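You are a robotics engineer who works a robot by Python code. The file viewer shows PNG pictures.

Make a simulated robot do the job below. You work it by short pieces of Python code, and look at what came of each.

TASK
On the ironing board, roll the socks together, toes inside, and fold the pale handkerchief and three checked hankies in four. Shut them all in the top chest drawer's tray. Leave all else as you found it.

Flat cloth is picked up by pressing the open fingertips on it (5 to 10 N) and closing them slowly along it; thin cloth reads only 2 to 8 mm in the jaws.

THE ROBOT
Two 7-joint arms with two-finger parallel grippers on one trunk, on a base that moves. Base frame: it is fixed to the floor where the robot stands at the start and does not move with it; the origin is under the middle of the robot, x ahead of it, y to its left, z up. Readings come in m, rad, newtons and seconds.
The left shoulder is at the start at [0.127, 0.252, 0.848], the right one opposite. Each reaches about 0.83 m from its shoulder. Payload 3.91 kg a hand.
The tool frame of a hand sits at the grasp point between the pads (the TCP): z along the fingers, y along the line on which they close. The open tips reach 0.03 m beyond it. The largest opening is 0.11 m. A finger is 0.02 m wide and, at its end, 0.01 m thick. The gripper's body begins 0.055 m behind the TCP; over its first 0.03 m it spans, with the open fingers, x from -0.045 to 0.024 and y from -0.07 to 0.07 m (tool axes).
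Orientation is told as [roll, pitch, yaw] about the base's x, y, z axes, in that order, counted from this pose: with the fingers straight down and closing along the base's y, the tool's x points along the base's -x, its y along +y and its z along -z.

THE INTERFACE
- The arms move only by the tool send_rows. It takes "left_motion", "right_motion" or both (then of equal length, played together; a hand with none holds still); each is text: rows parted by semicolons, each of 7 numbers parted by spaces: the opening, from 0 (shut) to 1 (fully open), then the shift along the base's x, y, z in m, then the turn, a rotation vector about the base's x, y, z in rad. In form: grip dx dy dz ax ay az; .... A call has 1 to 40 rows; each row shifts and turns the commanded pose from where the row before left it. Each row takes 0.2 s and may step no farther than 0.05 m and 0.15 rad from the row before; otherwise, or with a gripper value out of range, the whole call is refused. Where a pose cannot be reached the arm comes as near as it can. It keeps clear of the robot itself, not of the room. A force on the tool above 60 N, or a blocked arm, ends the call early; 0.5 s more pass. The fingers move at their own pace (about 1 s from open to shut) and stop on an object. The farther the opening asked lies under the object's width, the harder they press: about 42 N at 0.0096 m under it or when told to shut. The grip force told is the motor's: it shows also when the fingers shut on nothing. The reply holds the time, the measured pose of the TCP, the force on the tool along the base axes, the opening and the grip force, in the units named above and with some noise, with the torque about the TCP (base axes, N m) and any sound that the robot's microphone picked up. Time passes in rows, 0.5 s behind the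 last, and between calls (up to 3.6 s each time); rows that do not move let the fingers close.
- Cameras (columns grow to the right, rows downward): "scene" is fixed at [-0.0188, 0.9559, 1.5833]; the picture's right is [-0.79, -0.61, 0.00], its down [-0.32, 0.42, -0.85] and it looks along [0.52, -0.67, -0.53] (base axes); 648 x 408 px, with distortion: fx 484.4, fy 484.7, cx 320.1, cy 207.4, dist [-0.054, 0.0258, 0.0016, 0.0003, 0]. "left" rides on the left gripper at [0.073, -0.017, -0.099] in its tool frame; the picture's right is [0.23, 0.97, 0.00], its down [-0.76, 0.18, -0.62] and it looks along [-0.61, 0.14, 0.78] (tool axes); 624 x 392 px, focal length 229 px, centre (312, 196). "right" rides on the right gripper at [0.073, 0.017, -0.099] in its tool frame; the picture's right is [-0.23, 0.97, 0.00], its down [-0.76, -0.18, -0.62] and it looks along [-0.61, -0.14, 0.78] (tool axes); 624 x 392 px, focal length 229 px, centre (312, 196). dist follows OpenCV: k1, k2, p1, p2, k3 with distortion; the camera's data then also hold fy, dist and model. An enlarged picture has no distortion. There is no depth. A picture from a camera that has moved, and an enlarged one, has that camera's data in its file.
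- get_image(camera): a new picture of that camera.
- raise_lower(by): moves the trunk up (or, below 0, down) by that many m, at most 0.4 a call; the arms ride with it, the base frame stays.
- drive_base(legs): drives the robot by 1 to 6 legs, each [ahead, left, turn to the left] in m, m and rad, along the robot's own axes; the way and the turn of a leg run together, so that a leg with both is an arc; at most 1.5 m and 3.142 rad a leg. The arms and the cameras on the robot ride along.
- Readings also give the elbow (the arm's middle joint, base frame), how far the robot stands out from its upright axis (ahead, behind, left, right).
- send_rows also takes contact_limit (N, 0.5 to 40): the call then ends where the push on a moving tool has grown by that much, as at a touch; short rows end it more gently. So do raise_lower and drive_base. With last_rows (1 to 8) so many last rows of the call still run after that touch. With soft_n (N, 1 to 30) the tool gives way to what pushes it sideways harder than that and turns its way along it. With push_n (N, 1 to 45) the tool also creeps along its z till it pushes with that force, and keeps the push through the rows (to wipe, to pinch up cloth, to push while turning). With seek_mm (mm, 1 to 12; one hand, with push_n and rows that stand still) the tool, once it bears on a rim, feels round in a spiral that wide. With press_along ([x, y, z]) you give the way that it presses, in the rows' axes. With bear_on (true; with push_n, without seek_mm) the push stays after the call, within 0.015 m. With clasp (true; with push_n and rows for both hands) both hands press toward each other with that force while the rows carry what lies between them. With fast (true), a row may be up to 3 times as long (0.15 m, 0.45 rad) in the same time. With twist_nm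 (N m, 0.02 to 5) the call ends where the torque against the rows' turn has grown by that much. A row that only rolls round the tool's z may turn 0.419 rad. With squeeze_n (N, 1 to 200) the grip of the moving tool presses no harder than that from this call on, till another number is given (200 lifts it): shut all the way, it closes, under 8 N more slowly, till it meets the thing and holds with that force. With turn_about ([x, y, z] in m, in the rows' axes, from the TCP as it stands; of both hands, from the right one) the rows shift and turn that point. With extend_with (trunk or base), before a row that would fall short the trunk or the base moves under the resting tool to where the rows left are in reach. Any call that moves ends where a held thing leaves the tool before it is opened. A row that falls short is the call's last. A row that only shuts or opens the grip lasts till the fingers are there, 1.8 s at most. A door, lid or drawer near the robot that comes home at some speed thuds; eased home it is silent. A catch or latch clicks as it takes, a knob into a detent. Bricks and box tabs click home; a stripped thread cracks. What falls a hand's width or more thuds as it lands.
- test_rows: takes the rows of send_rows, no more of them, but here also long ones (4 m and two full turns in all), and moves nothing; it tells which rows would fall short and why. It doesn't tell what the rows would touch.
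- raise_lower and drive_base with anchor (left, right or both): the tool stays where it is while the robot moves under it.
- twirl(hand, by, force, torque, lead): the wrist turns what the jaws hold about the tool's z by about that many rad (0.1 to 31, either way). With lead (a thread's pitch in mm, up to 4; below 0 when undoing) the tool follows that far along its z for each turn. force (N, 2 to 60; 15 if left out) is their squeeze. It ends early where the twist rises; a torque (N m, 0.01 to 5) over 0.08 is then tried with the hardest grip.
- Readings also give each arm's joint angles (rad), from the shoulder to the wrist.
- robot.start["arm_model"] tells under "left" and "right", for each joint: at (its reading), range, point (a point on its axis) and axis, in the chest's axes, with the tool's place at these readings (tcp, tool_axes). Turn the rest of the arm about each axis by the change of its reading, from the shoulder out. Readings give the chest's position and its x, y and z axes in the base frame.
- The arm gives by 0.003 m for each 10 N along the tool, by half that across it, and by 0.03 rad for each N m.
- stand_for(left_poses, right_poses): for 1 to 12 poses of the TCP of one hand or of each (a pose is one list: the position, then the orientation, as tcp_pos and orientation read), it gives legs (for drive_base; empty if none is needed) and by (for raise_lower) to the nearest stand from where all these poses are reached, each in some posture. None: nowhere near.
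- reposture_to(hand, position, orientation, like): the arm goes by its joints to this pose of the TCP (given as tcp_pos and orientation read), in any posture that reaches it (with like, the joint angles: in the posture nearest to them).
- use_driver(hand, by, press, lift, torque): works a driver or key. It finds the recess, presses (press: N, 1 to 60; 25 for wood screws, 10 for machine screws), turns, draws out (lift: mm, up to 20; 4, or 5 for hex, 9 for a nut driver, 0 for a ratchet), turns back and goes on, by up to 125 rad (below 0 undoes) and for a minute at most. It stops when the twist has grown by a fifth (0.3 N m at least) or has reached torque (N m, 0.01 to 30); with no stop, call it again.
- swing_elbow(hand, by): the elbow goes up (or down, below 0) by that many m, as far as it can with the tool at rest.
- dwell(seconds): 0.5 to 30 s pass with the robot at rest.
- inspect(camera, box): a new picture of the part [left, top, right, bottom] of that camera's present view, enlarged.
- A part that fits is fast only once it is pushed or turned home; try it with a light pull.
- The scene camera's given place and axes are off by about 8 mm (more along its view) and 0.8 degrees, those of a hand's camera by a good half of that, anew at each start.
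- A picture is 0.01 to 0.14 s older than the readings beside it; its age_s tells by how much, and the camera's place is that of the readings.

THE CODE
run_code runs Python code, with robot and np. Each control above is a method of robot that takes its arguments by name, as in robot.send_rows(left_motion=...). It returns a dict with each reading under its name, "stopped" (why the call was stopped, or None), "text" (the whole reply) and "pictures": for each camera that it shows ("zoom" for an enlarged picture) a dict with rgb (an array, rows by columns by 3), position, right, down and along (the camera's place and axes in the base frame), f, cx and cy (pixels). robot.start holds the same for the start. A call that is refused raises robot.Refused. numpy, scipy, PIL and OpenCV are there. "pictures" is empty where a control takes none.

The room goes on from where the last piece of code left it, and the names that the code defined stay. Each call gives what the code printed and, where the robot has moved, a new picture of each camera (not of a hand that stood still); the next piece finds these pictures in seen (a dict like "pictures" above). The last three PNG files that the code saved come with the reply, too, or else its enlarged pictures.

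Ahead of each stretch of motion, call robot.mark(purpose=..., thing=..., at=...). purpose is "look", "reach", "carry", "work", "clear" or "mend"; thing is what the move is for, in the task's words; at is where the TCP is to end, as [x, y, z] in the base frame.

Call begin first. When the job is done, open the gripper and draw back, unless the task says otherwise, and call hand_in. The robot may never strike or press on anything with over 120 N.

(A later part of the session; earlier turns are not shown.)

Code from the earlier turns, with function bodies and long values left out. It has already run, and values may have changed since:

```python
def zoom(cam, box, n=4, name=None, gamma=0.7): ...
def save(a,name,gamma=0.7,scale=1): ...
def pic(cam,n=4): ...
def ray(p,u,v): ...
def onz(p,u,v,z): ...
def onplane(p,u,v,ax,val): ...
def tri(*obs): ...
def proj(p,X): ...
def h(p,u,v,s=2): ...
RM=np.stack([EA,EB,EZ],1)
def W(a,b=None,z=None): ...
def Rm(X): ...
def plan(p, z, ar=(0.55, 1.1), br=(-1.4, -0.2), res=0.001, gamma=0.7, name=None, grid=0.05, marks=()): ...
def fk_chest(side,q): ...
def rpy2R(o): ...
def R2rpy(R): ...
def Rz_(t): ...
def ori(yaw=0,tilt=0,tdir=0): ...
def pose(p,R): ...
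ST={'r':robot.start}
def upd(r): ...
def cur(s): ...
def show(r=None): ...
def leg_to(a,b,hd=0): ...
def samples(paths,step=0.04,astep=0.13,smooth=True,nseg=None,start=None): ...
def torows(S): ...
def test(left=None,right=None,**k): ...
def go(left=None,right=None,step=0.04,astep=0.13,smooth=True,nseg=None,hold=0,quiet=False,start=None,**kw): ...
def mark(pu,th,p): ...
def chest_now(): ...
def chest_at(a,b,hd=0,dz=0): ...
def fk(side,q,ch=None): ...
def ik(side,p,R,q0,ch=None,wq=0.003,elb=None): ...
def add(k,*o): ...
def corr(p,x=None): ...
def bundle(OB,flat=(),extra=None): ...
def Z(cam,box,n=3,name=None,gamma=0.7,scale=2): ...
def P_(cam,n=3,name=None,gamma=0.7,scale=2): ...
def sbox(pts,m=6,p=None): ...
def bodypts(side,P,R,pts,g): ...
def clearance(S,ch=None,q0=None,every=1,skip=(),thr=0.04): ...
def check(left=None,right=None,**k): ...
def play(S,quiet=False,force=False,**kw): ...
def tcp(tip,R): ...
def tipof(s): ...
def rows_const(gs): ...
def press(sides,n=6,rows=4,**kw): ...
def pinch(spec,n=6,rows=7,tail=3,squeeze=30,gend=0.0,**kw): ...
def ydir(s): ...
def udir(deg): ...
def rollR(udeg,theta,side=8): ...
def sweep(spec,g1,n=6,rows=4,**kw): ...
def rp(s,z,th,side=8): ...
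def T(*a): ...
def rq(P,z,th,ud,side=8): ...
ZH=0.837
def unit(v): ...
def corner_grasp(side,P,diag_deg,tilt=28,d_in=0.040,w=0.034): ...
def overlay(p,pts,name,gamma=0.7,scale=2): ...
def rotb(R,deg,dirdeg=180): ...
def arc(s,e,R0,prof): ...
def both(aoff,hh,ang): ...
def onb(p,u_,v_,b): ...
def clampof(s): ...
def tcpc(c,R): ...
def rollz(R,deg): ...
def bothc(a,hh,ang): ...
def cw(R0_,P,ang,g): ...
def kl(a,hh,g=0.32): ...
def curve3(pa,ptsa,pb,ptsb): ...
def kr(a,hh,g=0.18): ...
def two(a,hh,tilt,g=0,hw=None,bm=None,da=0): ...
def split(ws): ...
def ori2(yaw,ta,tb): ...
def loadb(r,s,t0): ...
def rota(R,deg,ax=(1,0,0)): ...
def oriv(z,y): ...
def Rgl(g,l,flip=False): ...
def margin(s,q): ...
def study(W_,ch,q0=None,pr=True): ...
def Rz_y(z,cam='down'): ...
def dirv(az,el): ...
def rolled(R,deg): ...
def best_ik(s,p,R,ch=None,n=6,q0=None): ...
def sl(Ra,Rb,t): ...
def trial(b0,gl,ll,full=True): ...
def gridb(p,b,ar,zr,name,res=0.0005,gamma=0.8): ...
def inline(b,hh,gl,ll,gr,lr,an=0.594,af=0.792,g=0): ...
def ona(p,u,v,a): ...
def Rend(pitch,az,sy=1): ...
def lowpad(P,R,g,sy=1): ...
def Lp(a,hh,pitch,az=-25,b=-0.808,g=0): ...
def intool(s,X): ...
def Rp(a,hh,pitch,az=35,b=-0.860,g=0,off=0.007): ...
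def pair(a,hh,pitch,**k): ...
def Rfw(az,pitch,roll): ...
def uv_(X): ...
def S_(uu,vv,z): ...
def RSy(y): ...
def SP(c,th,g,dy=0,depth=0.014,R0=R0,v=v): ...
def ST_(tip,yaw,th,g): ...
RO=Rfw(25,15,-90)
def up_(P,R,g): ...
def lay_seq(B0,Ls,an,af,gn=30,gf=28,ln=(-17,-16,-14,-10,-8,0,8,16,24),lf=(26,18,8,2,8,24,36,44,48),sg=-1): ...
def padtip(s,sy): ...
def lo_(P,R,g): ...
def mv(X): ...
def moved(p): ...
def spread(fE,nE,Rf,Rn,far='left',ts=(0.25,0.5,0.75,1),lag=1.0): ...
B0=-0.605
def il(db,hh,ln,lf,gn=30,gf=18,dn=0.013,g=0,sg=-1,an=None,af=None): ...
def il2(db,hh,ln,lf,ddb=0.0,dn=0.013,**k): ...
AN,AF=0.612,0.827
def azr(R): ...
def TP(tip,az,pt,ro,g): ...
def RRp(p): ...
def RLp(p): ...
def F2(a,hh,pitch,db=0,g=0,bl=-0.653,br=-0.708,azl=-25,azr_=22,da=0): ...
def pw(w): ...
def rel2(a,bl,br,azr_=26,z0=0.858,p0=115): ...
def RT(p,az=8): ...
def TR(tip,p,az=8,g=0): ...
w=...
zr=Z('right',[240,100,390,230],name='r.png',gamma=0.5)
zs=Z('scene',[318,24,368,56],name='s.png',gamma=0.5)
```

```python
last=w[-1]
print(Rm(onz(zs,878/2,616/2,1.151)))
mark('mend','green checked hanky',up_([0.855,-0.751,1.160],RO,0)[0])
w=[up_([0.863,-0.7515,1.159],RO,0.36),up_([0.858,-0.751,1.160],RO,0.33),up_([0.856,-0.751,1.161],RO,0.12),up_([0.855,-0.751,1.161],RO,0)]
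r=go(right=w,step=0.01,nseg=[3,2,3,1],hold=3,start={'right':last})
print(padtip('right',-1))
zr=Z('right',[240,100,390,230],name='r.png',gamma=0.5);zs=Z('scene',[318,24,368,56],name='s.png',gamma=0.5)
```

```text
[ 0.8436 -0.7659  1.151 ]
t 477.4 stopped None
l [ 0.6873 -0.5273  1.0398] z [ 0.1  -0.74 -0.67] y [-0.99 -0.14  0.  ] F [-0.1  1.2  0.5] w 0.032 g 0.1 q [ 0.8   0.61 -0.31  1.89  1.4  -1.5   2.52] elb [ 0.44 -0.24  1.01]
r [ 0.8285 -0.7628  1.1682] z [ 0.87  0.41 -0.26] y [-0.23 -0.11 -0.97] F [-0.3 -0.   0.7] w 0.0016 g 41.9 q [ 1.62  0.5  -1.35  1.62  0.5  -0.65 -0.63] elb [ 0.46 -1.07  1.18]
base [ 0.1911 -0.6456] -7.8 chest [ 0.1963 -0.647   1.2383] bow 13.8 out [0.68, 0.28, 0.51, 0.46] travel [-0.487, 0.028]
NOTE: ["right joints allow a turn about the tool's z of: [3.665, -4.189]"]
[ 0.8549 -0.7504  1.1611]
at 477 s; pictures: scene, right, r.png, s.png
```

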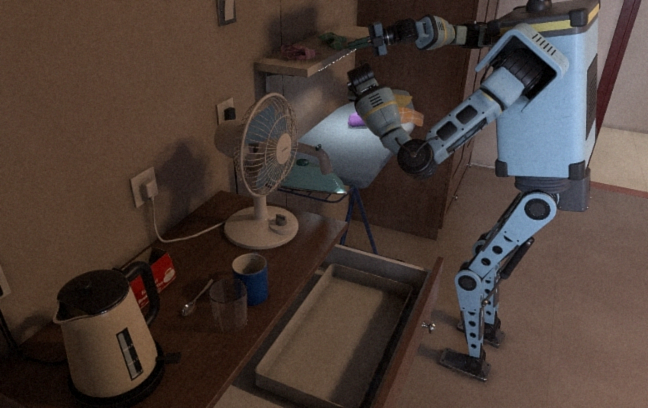

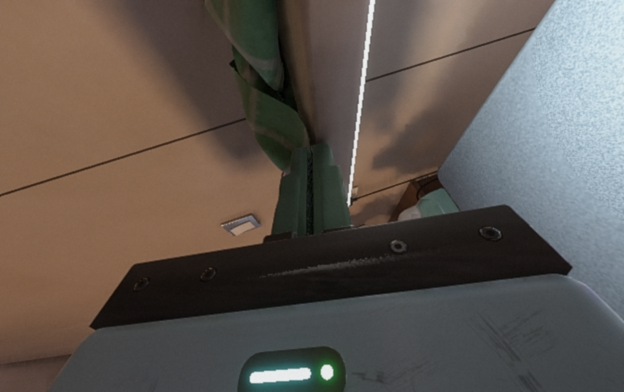

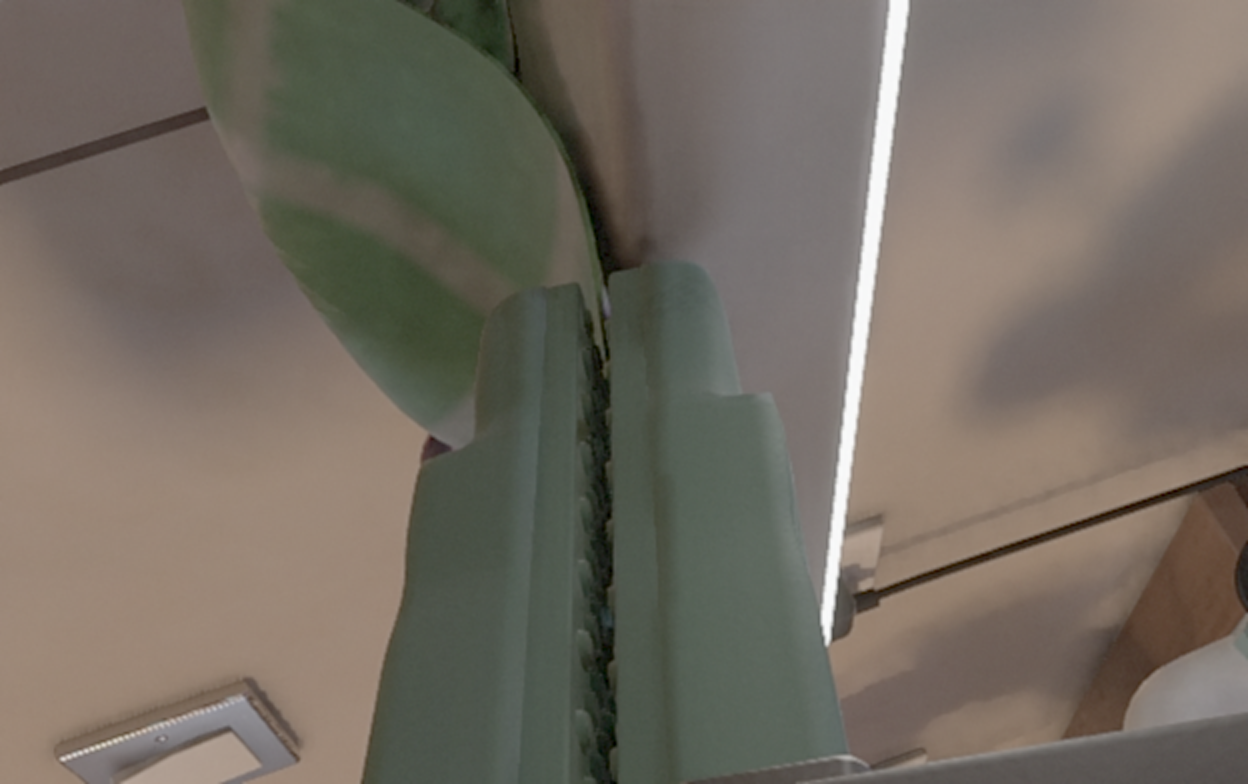

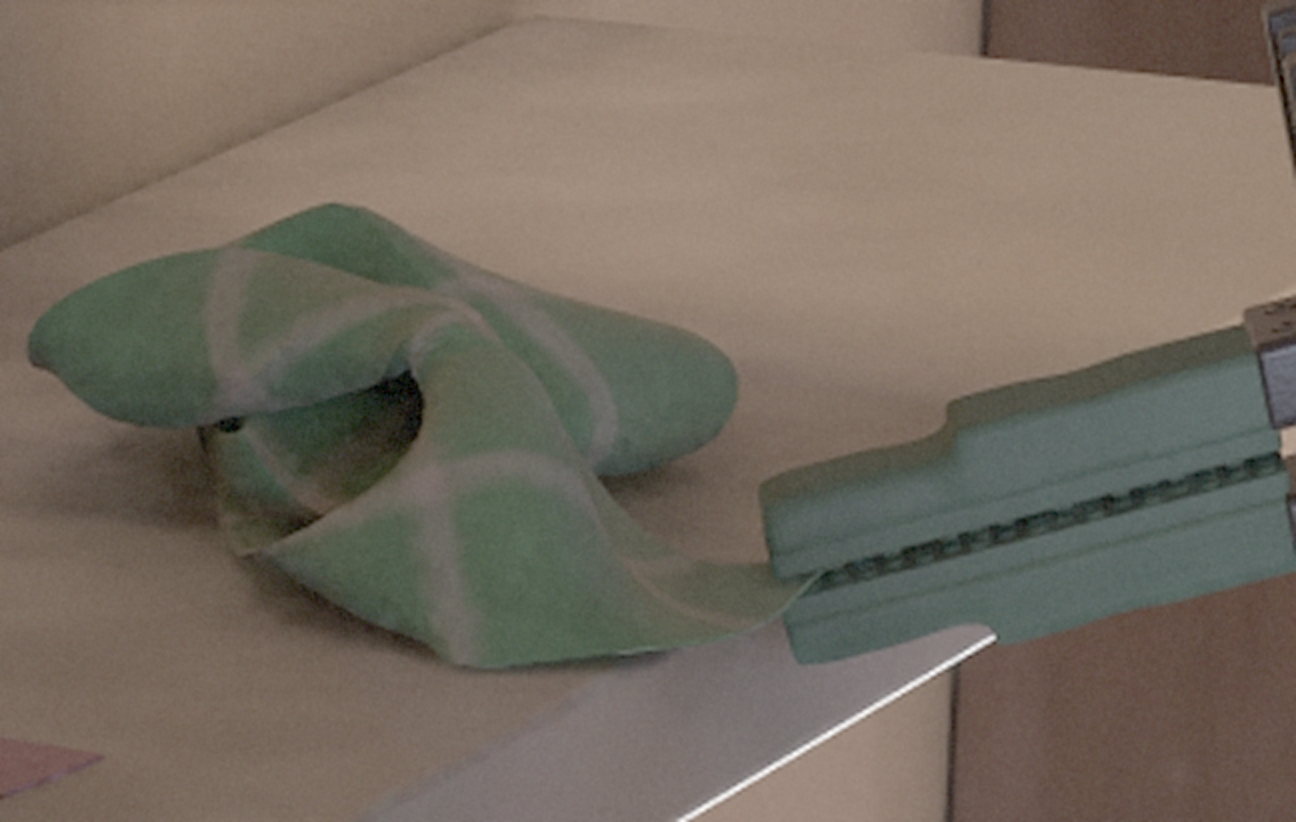

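```python
RH_=Rfw(-10,50,-90)
w=[(tcp([0.838,-0.756,1.20],sl(RO,RH_,0.15)),sl(RO,RH_,0.15),0),(tcp([0.795,-0.76,1.285],sl(RO,RH_,0.5)),sl(RO,RH_,0.5),0),(tcp([0.74,-0.75,1.305],sl(RO,RH_,0.8)),sl(RO,RH_,0.8),0),(tcp([0.725,-0.74,1.27],RH_),RH_,0),(tcp([0.745,-0.735,1.235],RH_),RH_,0)]
if check(right=w):
    mark('carry','green checked hanky',w[-1][0])
    r=go(right=w,step=0.022,astep=0.1,hold=3)
    ps=Z('scene',[310,10,430,140],name='s.png',gamma=0.6);pr=P_('right',name='r.png');pl=P_('left',name='l.png')
```

```text
TEST 11 rows: every row is in reach
right ik err 0.0000 q [ 2.03  0.21 -1.33  1.57  1.09 -1.72 -0.27] elb [ 0.5  -0.98  1.31]
left ik err 0.0000 q [ 0.8   0.61 -0.31  1.89  1.4  -1.5   2.52] elb [ 0.44 -0.24  1.01]
hands (0.179, 'cam', 'body', 12)
near: {('right', 'shelf'): (0.031, 'fing', 0)}
t 481.3 stopped None
l [ 0.6875 -0.5273  1.0402] z [ 0.1  -0.74 -0.67] y [-0.99 -0.14  0.  ] F [-0.1  1.2  0.5] w 0.032 g 0.1 q [ 0.8   0.61 -0.31  1.89  1.4  -1.5   2.52] elb [ 0.44 -0.24  1.01]
r [ 0.7258 -0.7314  1.2587] z [ 0.63 -0.12 -0.76] y [-0.75  0.13 -0.64] F [-0.6 -0.1  0.5] w 0.0016 g 42.4 q [ 2.04  0.21 -1.34  1.57  1.1  -1.72 -0.26] elb [ 0.49 -0.98  1.32]
base [ 0.1911 -0.6456] -7.8 chest [ 0.1966 -0.6471  1.238 ] bow 13.8 out [0.57, 0.28, 0.51, 0.36] travel [-0.487, 0.028]
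NOTE: ["right joints allow a turn about the tool's z of: [3.491, -2.793]"]
at 484 s; pictures: scene, right, s.png, r.png, l.png
```

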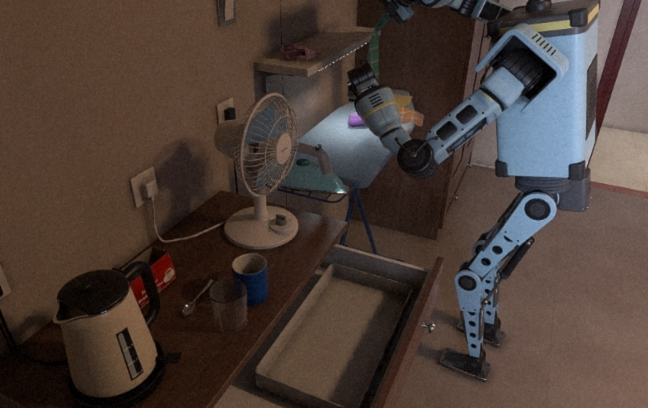

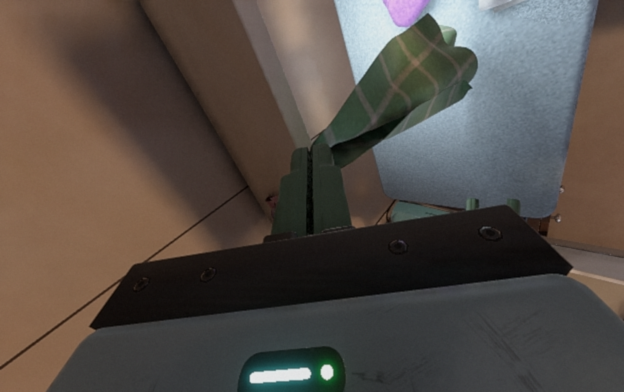

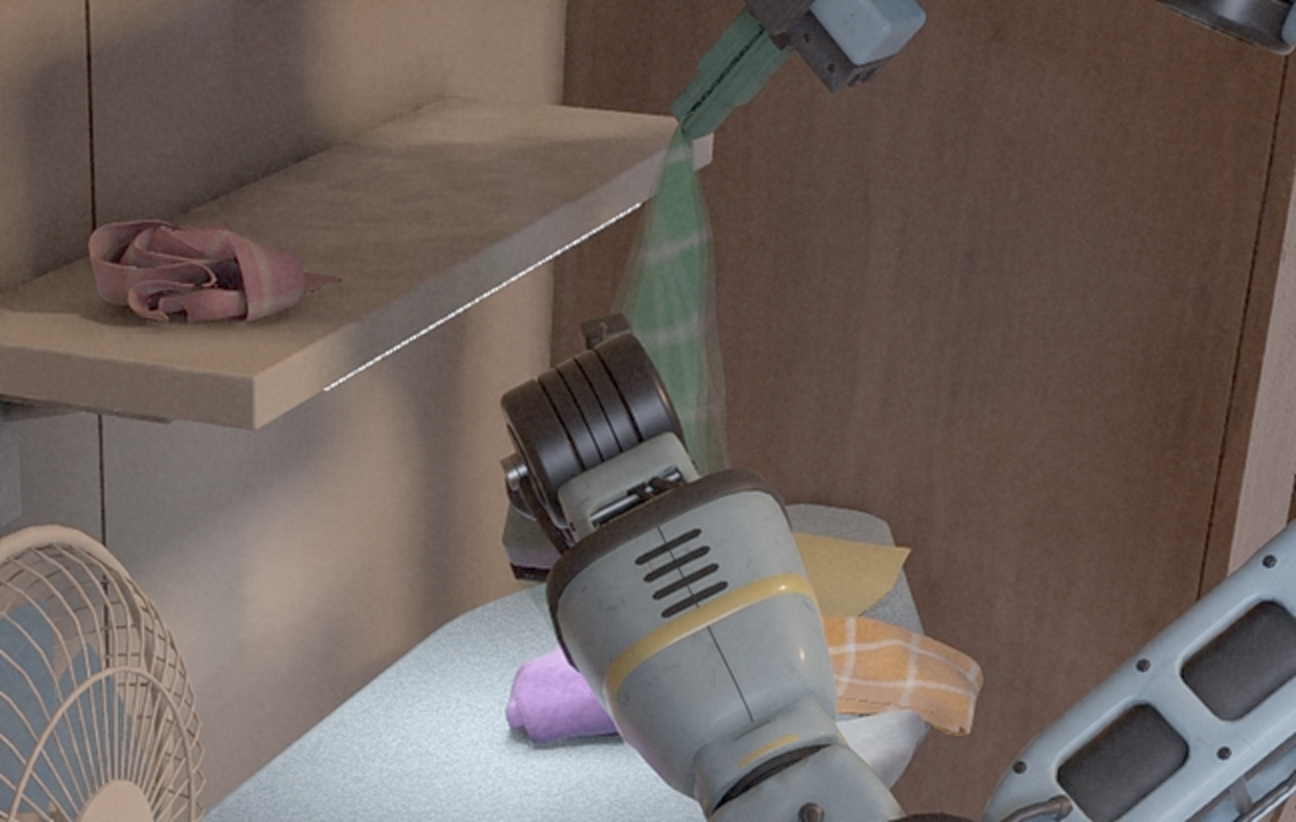

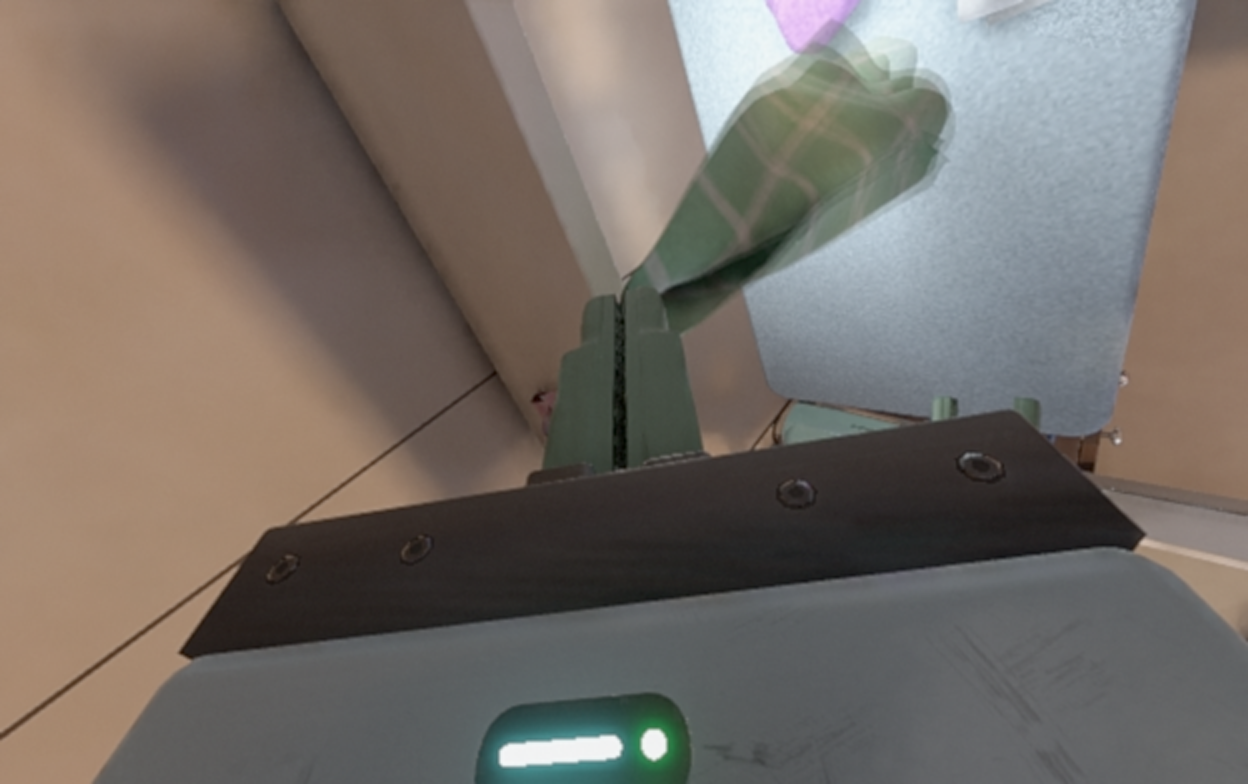

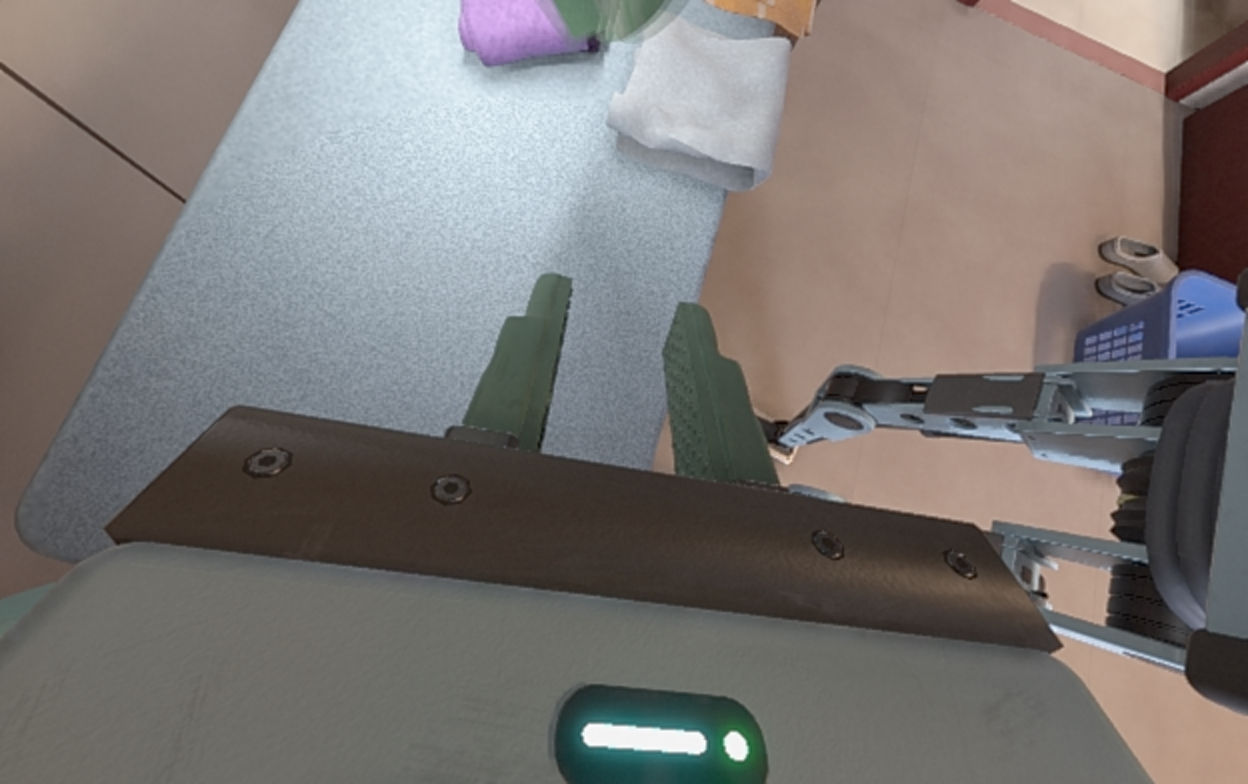

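```python
w=[TP([0.715,-0.565,1.04],-85,18,0,0.3)]
if check(left=w):
    mark('reach','green checked hanky',w[-1][0])
    r=go(left=w,step=0.02,astep=0.08)
    upd(robot.dwell(seconds=2.5))
    ps=Z('scene',[310,10,430,140],name='s.png',gamma=0.6);pr=Z('right',[300,0,500,180],n=1,name='r.png');pl=P_('left',n=1,name='l.png')
```

```text
TEST 4 rows: every row is in reach
left ik err 0.0000 q [ 0.7   0.47 -0.14  1.71  1.63 -1.37  2.2 ] elb [ 0.43 -0.28  0.98]
right ik err 0.0000 q [ 2.04  0.21 -1.34  1.57  1.1  -1.72 -0.26] elb [ 0.5  -0.98  1.31]
hands (0.178, 'cam', 'body', 0)
near: {}
t 488.6 stopped None
l [ 0.7121 -0.5363  1.0494] z [ 0.09 -0.95 -0.31] y [-1.   -0.09 -0.  ] F [0.  1.4 0.3] w 0.032 g 0.0 q [ 0.7   0.48 -0.15  1.71  1.64 -1.36  2.2 ] elb [ 0.43 -0.27  0.98]
r [ 0.7257 -0.7315  1.2588] z [ 0.63 -0.12 -0.76] y [-0.75  0.13 -0.64] F [-0.4 -0.1  0.5] w 0.0016 g 41.7 q [ 2.04  0.21 -1.34  1.57  1.1  -1.72 -0.26] elb [ 0.5  -0.98  1.32]
base [ 0.1911 -0.6456] -7.8 chest [ 0.1966 -0.6471  1.238 ] bow 13.8 out [0.57, 0.28, 0.47, 0.36] travel [-0.487, 0.028]
NOTE: ["left joints allow a turn about the tool's z of: [5.061, -0.873]"]
at 491 s; pictures: scene, left, s.png, r.png, l.png
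```

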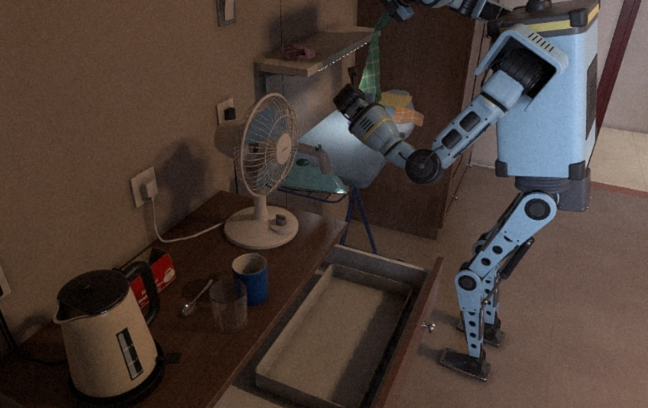

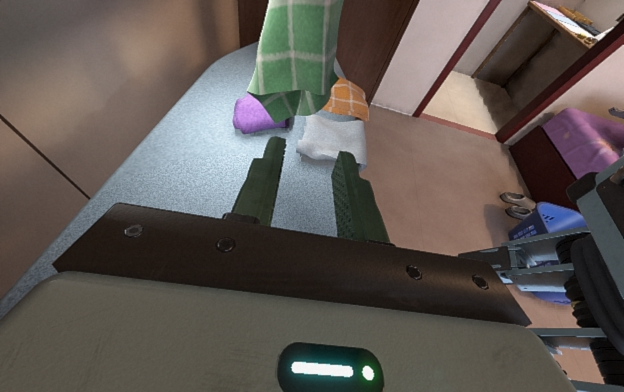

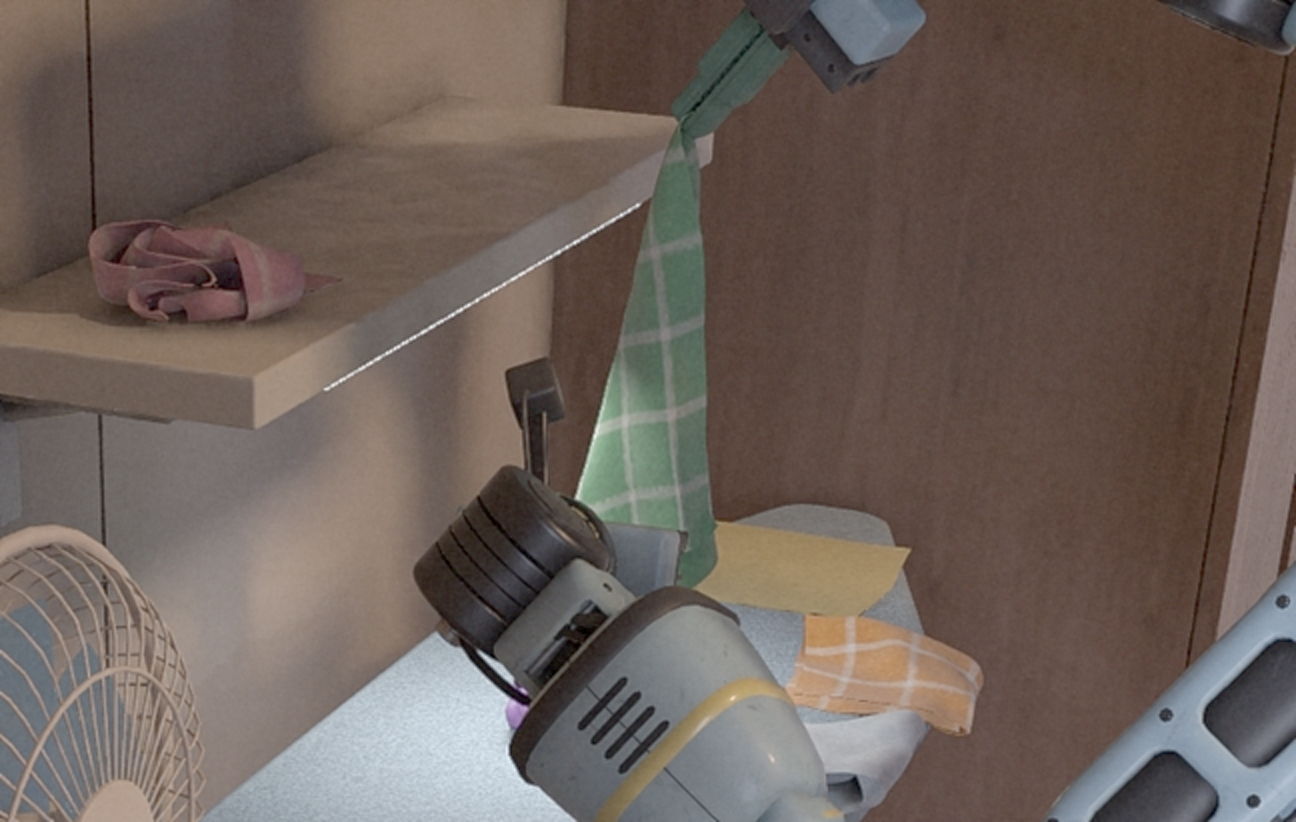

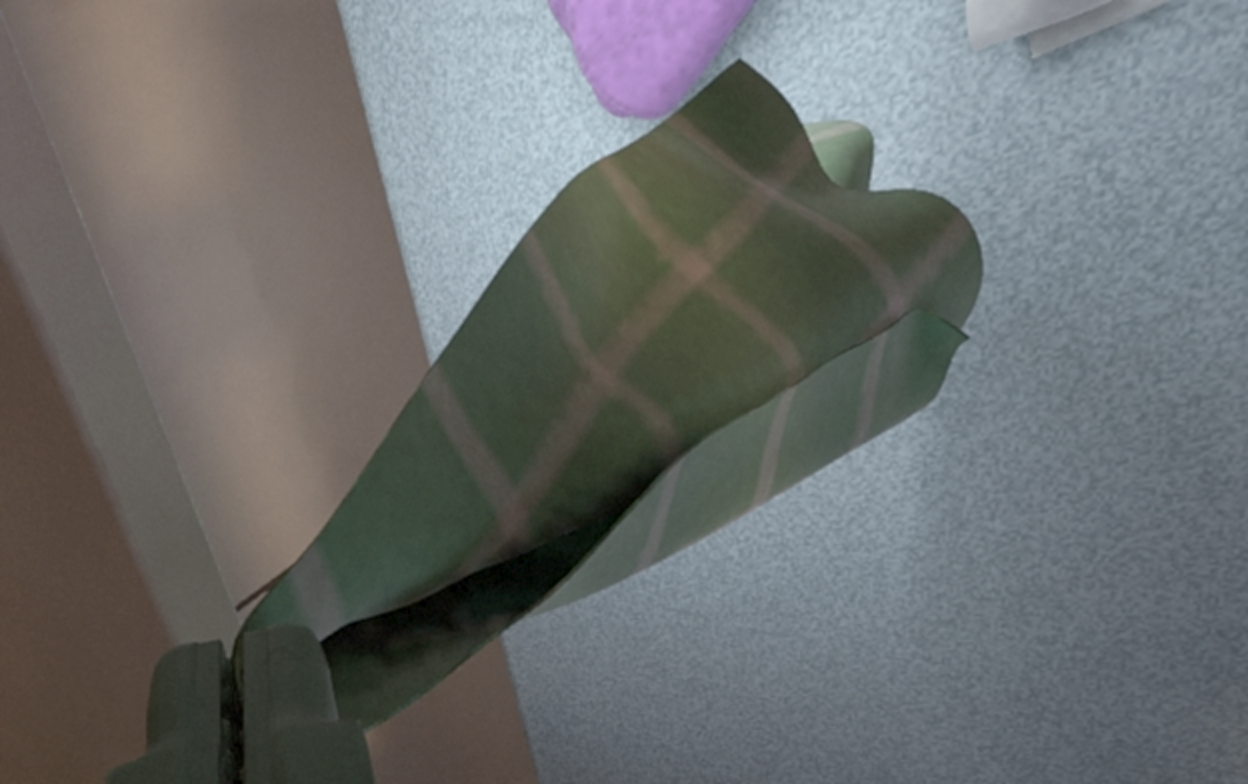

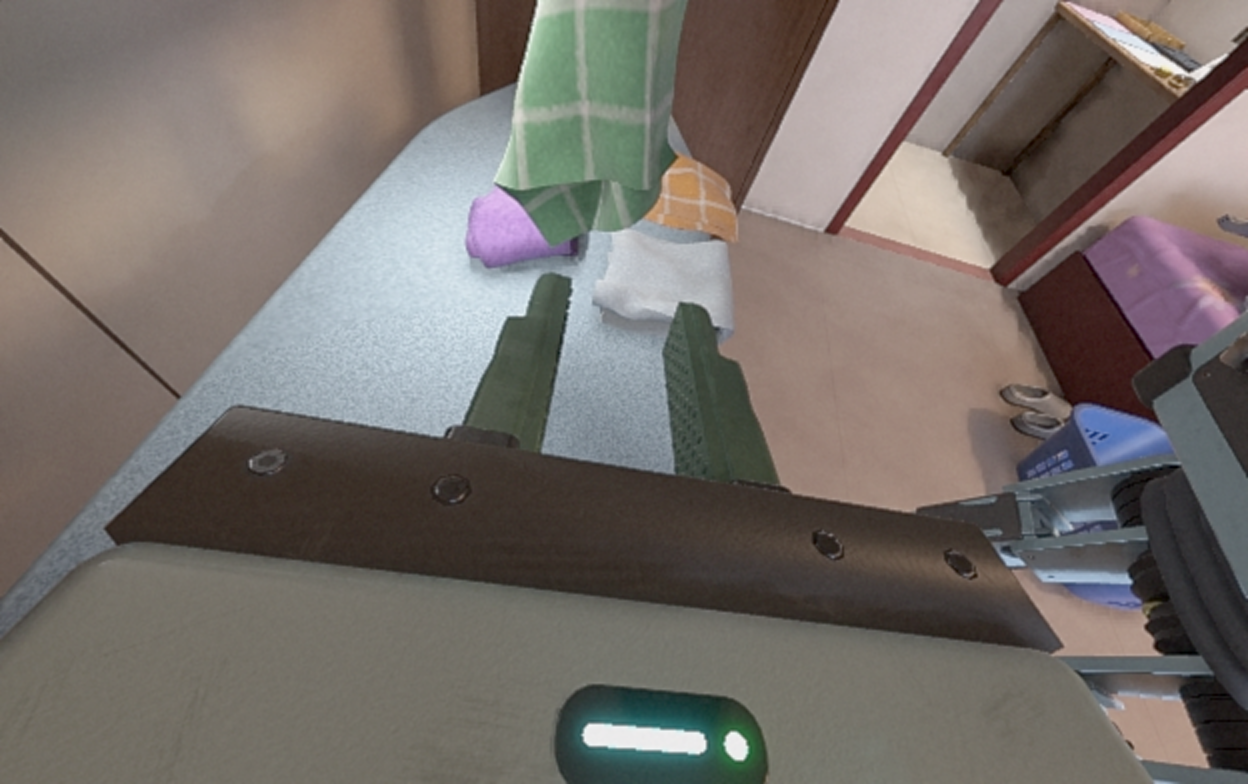

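```python
zl=Z('left',[225,0,365,135],name='l.png',gamma=0.7);zr=Z('right',[380,0,500,125],name='r.png',gamma=0.55);zs=Z('scene',[345,25,400,105],name='s.png',gamma=0.6)
print(Rm(zl['position']),Rm(zr['position']))
```

```text
[ 0.7233 -0.4613  1.1493] [ 0.6403 -0.7869  1.3203]
at 491 s; pictures: l.png, r.png, s.png
```

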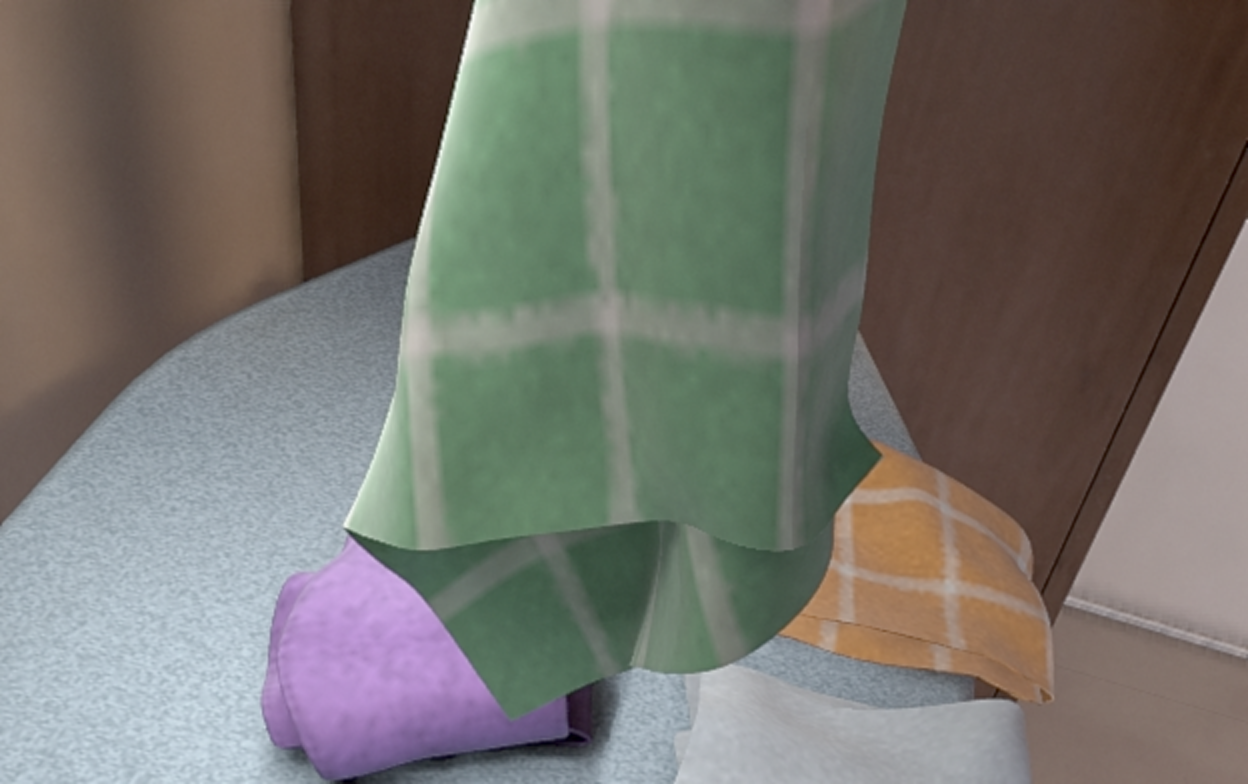

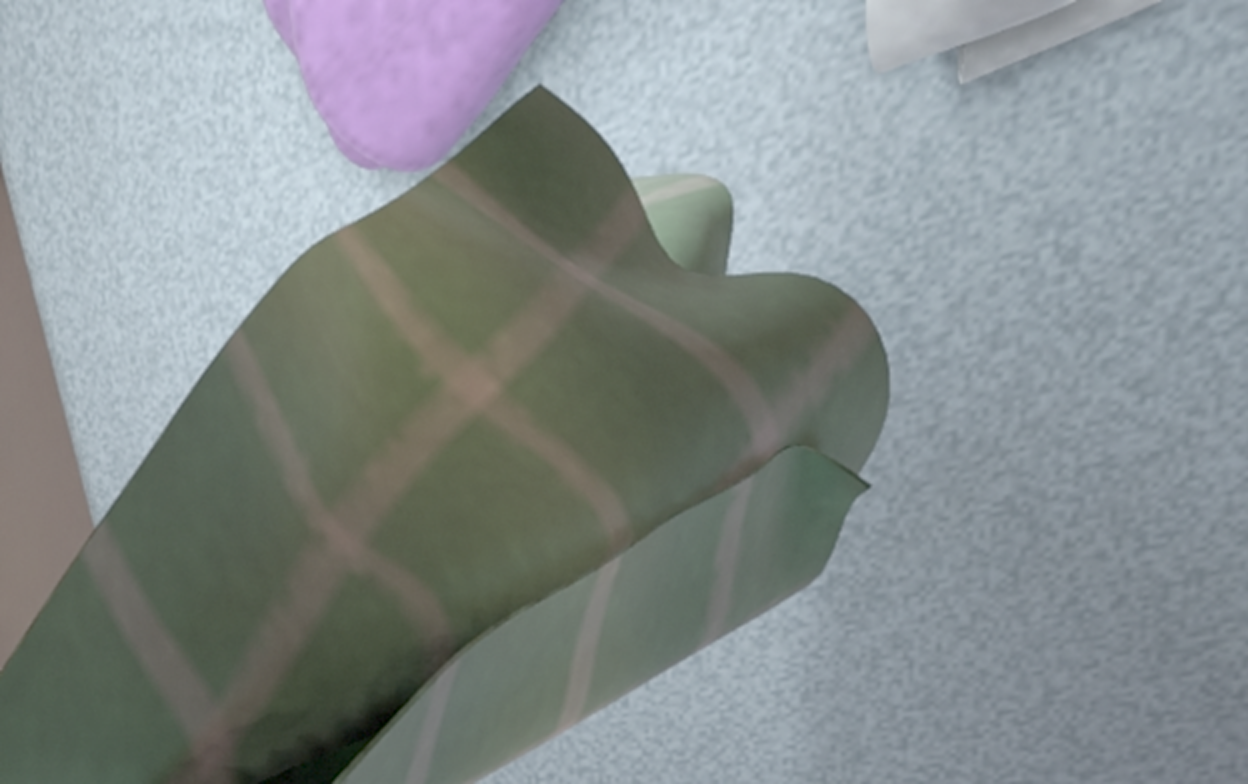

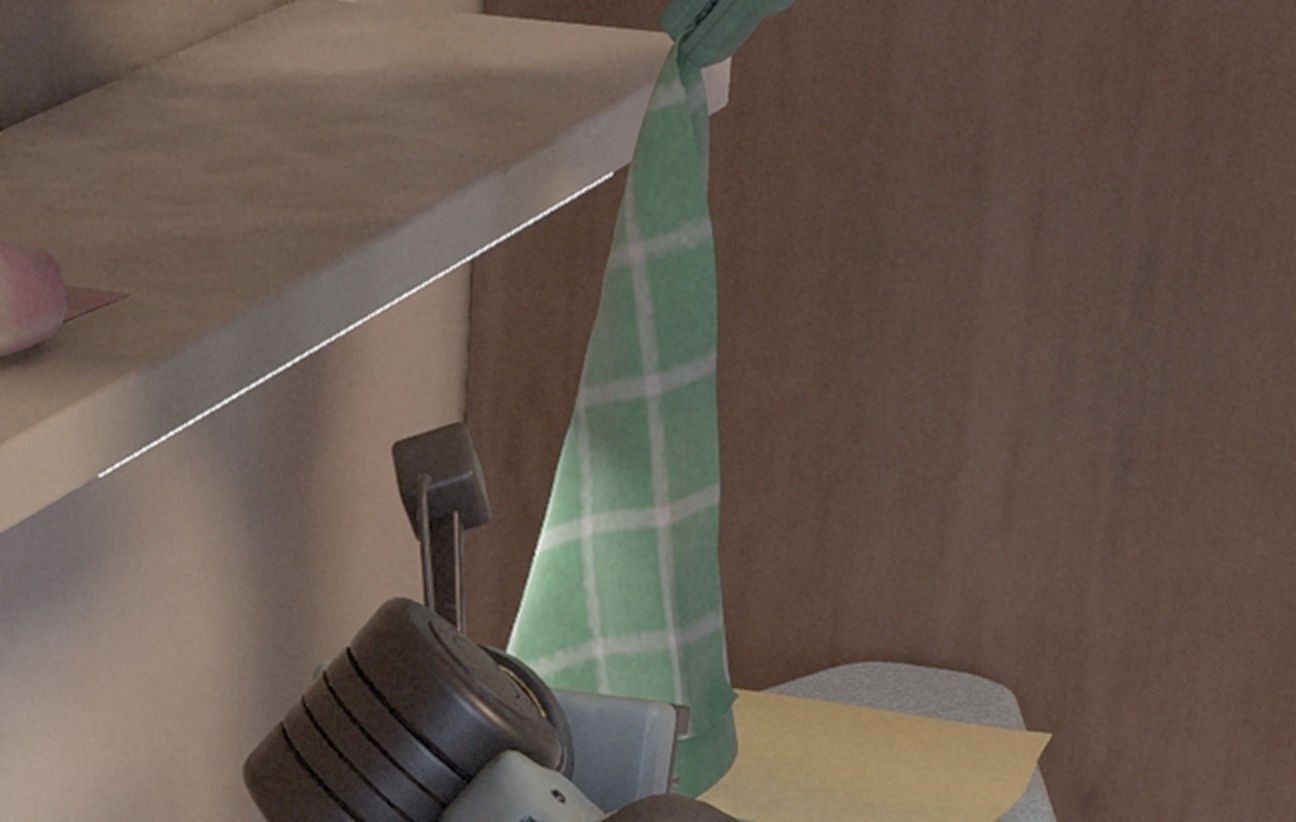

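```python
A_=T(h(zl,882,455),h(zr,870,486),h(zs,737,694));print('A',A_)
def depth_pts(p,pts,z): return [Rm(onz(p,u/2,v/2,z)).round(3) for u,v in pts]
zA=A_[0][2]
print('bottom edge in left cam at zA',depth_pts(zl,[(882,455),(835,512),(790,550),(740,545),(670,520),(620,522),(430,550),(345,527)],zA))
print('bottom edge in right cam',depth_pts(zr,[(870,486),(845,520),(820,578)],zA))
print('B',depth_pts(zr,[(540,85),(635,180),(700,272),(820,277),(888,380)],zA))
print('stripe ends on edge A',[(Rm(onz(zr,u/2,v/2,zA+dz)).round(3)) for (u,v),dz in (((748,478),0.036),((608,563),0.085),((455,655),0.134))])
```

```text
A (array([ 0.7028, -0.7085,  1.0199]), [0.0036, 0.0022, 0.0016])
bottom edge in left cam at zA [array([ 0.706, -0.71 ,  1.02 ]), array([ 0.712, -0.687,  1.02 ]), array([ 0.719, -0.672,  1.02 ]), array([ 0.727, -0.669,  1.02 ]), array([ 0.739, -0.67 ,  1.02 ]), array([ 0.747, -0.665,  1.02 ]), array([ 0.772, -0.643,  1.02 ]), array([ 0.785, -0.642,  1.02 ])]
bottom edge in right cam [array([ 0.701, -0.708,  1.02 ]), array([ 0.704, -0.703,  1.02 ]), array([ 0.708, -0.694,  1.02 ])]
B [array([ 0.744, -0.78 ,  1.02 ]), array([ 0.732, -0.762,  1.02 ]), array([ 0.723, -0.746,  1.02 ]), array([ 0.707, -0.74 ,  1.02 ]), array([ 0.698, -0.723,  1.02 ])]
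stripe ends on edge A [array([ 0.709, -0.722,  1.056]), array([ 0.712, -0.727,  1.105]), array([ 0.712, -0.734,  1.154])]
at 491 s; pictures: none, as the robot has not moved
```

```python
print('edge B',[(Rm(onz(zr,u/2,v/2,z)).round(3)) for (u,v),z in (((540,85),1.02),((440,168),1.05),((340,230),1.098),((240,328),1.147),((95,533),1.193))])
print('stripe1',[(Rm(onz(zr,u/2,v/2,z)).round(3)) for (u,v),z in (((440,168),1.05),((585,272),1.045),((700,350),1.035))])
print('stripe2',[(Rm(onz(zr,u/2,v/2,z)).round(3)) for (u,v),z in (((340,230),1.098),((470,383),1.09),((615,520),1.08))])
print([ (j['range']) for j in robot.start['arm_model']['right']['joints']] if 'joints' in robot.start['arm_model']['right'] else robot.start['arm_model']['right'].keys())
for azE,pt,tipE in ((110,50,[0.70,-0.76,1.235]),(125,55,[0.69,-0.76,1.235]),(140,60,[0.69,-0.76,1.235])):
    w=[TP(np.array([0.745,-0.735,1.235])*(1-t)+np.array(tipE)*t,-10+(azE+10)*t,50+(pt-50)*t,-90,0) for t in (0.25,0.5,0.75,1)]
    print(azE,check(right=w))
```

```text
edge B [array([ 0.744, -0.78 ,  1.02 ]), array([ 0.749, -0.775,  1.05 ]), array([ 0.744, -0.775,  1.098]), array([ 0.734, -0.772,  1.147]), array([ 0.727, -0.764,  1.193])]
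stripe1 [array([ 0.749, -0.775,  1.05 ]), array([ 0.732, -0.754,  1.045]), array([ 0.72 , -0.737,  1.035])]
stripe2 [array([ 0.744, -0.775,  1.098]), array([ 0.733, -0.751,  1.09 ]), array([ 0.719, -0.726,  1.08 ])]
dict_keys(['at', 'range', 'point', 'axis', 'slides', 'tcp', 'tool_axes'])
TEST 20 rows: every row is in reach
right ik err 0.0000 q [ 1.84  0.26 -0.96  0.99  1.95 -1.86 -2.67] elb [ 0.5  -1.    1.26]
left ik err 0.0000 q [ 0.7   0.48 -0.15  1.71  1.64 -1.36  2.2 ] elb [ 0.43 -0.27  0.98]
hands (0.225, 'cam', 'body', 0)
near: {}
110 True
TEST 20 rows: every row is in reach
right ik err 0.0001 q [ 1.93  0.16 -1.06  0.84  1.97 -2.01 -2.95] elb [ 0.5  -0.97  1.29]
left ik err 0.0000 q [ 0.7   0.48 -0.15  1.71  1.64 -1.36  2.2 ] elb [ 0.43 -0.27  0.98]
hands (0.225, 'cam', 'body', 0)
near: {}
125 True
TEST 24 rows: right hand would fall short: row 23, 24 (row 23: joint 6, 7 at its end (1 is at the shoulder); short by 0.001 m and 0.122 rad; another posture of the arm reaches the last pose; with extend_with the robot looks for a place from which the rows are in reach)
right ik err 0.0400 q [ 1.94  0.19 -1.12  1.01  1.99 -2.01 -3.  ] elb [ 0.5  -0.98  1.29]
left ik err 0.0000 q [ 0.7   0.48 -0.15  1.71  1.64 -1.36  2.2 ] elb [ 0.43 -0.27  0.98]
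hands (0.225, 'cam', 'body', 0)
near: {}
140 False
at 491 s; pictures: scene
```

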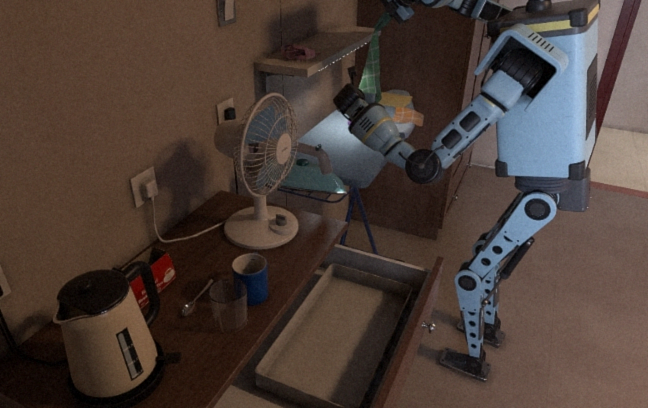

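```python
print(robot.start['arm_model']['right']['range'])
FLIP=True
def il(db,hh,ln,lf,gn=30,gf=22,dn=0.013,g=0,sg=-1,an=None,af=None):
    Rn,Rf=Rgl(gn,sg*ln,FLIP),Rgl(gf,sg*lf)
    return (tcp([af or AF,B0+sg*db,ZH+hh],Rf),Rf,g),(tcp([an or AN,B0+sg*db,ZH+hh+dn],Rn),Rn,g)
wy=[TP(np.array([0.745,-0.735,1.235])*(1-t)+np.array([0.70,-0.755,1.235])*t,-10+125*t,50+3*t,-90,0) for t in (0.25,0.5,0.75,1)]
lay=[il(-0.03,0.228,-17,22),il(0.02,0.198,-17,14),il(0.075,0.168,-16,8),il(0.137,0.146,-13,8,dn=0.018),il2(0.108,0.091,-4,18,.008,.012),il2(0.053,0.042,16,40,.005,.003),il2(0.032,0.022,27,46,.004,-.002)]
Rn0=Rgl(30,17,True)
print((RM.T@Rn0).round(2))
wr=wy+[(tcp([0.606,-0.615,1.119],Rn0),Rn0,0)]+[l[1] for l in lay]
for k in (4,5,6,9,12):
    S=samples({'right':wr[:k]});q=np.array(ST['r']['right_joint angles'])
    for p,R,g in S['right']: q,e,ea,pts=ik('right',p,R,q)
    print(k,q.round(2),round(e,4),round(ea,3),pts[3].round(2))
t=test(right=wr)
study({'left':[l[0] for l in lay],'right':[l[1] for l in lay]},chest_now(),{'left':[1.2,0.3,-0.9,1.0,1.4,-1.5,0.5],'right':[1.5,0.4,-1.4,1.8,0.6,-1.5,-2.0]})
```

```text
[[-1.15192, 2.96706], [-0.40143, 2.56563], [-2.56563, 2.56563], [0.03491, 2.51327], [-2.86234, 2.86234], [-2.00713, 2.00713], [-3.00197, 3.00197]]
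[[ 0.87  0.    0.5 ]
 [-0.15 -0.96  0.25]
 [ 0.48 -0.29 -0.83]]
4 [ 1.88  0.2  -1.    0.91  1.94 -1.92 -2.77] 0.0 0.0 [ 0.5  -0.98  1.27]
5 [ 1.77  0.16 -1.32  2.01  1.08 -1.59 -1.43] 0.0 0.0 [ 0.51 -0.97  1.23]
6 [ 1.72  0.06 -1.41  1.91  0.98 -1.54 -1.4 ] 0.0 0.0 [ 0.51 -0.93  1.21]
9 [ 1.6   0.56 -1.51  2.2   0.88 -1.39 -1.55] 0.0 0.0 [ 0.45 -1.09  1.17]
12 [ 1.47 -0.19 -1.89  1.48  0.74 -1.77 -1.62] 0.0 0.0 [ 0.49 -0.85  1.12]
TEST 42 rows: every row is in reach
left q0 [ 1.23  0.33 -0.5   1.52  0.8  -1.7   0.81] margin (0.3, 6)
right q0 [ 1.28 -0.1  -1.04  1.91  0.6  -1.89 -1.75] margin (0.05, 6)
left ik err 0.0000 q [ 0.85  0.25 -0.47  1.25  0.98 -1.    0.53] elb [ 0.47 -0.36  0.98]
right ik err 0.0000 q [ 1.13 -0.14 -1.54  1.48  0.26 -1.95 -1.96] elb [ 0.44 -0.86  1.03]
hands (0.043, 'fore', 'body', 4)
near: {('left', 'shelf'): (0.028, 'body', 0), ('left', 'ironbody'): (0.038, 'fore', 12), ('left', 'board'): (0.025, 'body', 12)}
at 491 s; pictures: scene
```

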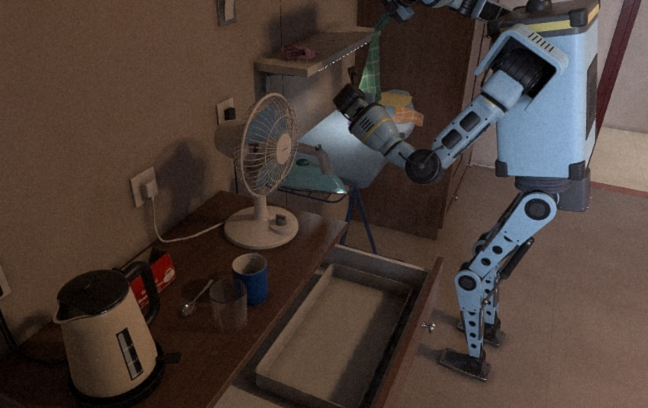

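```python
t0_=np.array([0.745,-0.735,1.235]);t1_=np.array([0.665,-0.705,1.235])
ts=[0.5-0.5*np.cos(np.pi*k/22) for k in range(1,23)]
wy=[TP(t0_*(1-t)+t1_*t,-10+125*t,50+2*t,-90,0) for t in ts]
t2_=tipof('left')
wl=[TP(t2_*(1-t)+np.array([0.715,-0.575,1.04])*t,-85-17*t,18,0,0.3) for t in ts]
if check(right=wy,left=wl,astep=0.149):
    mark('work','green checked hanky',wy[-1][0])
    r=go(right=wy,left=wl,astep=0.149,smooth=False)
    upd(robot.dwell(seconds=2))
    zl=Z('left',[215,0,415,190],n=1,name='l.png',gamma=0.7);zr=Z('right',[330,0,500,160],n=1,name='r.png',gamma=0.55);zs=Z('scene',[350,15,430,115],n=1,name='s.png',gamma=0.6)
```

```text
TEST 26 rows: every row is in reach
left ik err 0.0000 q [ 0.9   0.43 -0.24  1.42  1.78 -1.61  1.99] elb [ 0.48 -0.3   1.01]
right ik err 0.0000 q [ 1.83  0.2  -0.97  1.13  1.96 -1.83 -2.58] elb [ 0.5  -0.98  1.26]
hands (0.225, 'cam', 'body', 0)
near: {('left', 'ironhandle'): (0.033, 'fore', 24)}
t 496.9 stopped None
l [ 0.7217 -0.5471  1.0494] z [-0.2  -0.93 -0.31] y [-0.98  0.21  0.  ] F [0.2 1.3 0.6] w 0.032 g 0.2 q [ 0.9   0.43 -0.25  1.41  1.78 -1.61  1.99] elb [ 0.48 -0.3   1.01]
r [ 0.673  -0.7218  1.2583] z [-0.27  0.56 -0.79] y [ 0.33 -0.71 -0.62] F [-0.5 -0.2  0.5] w 0.0013 g 42.3 q [ 1.84  0.2  -1.    1.13  1.98 -1.82 -2.59] elb [ 0.5  -0.99  1.26]
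base [ 0.1911 -0.6456] -7.8 chest [ 0.1962 -0.647   1.2385] bow 13.7 out [0.62, 0.28, 0.45, 0.38] travel [-0.487, 0.028]
NOTE: ["left joints allow a turn about the tool's z of: [4.887, -1.047]", "right joints allow a turn about the tool's z of: [5.934, -0.349]"]
at 499 s; pictures: scene, right, left, l.png, r.png, s.png
```

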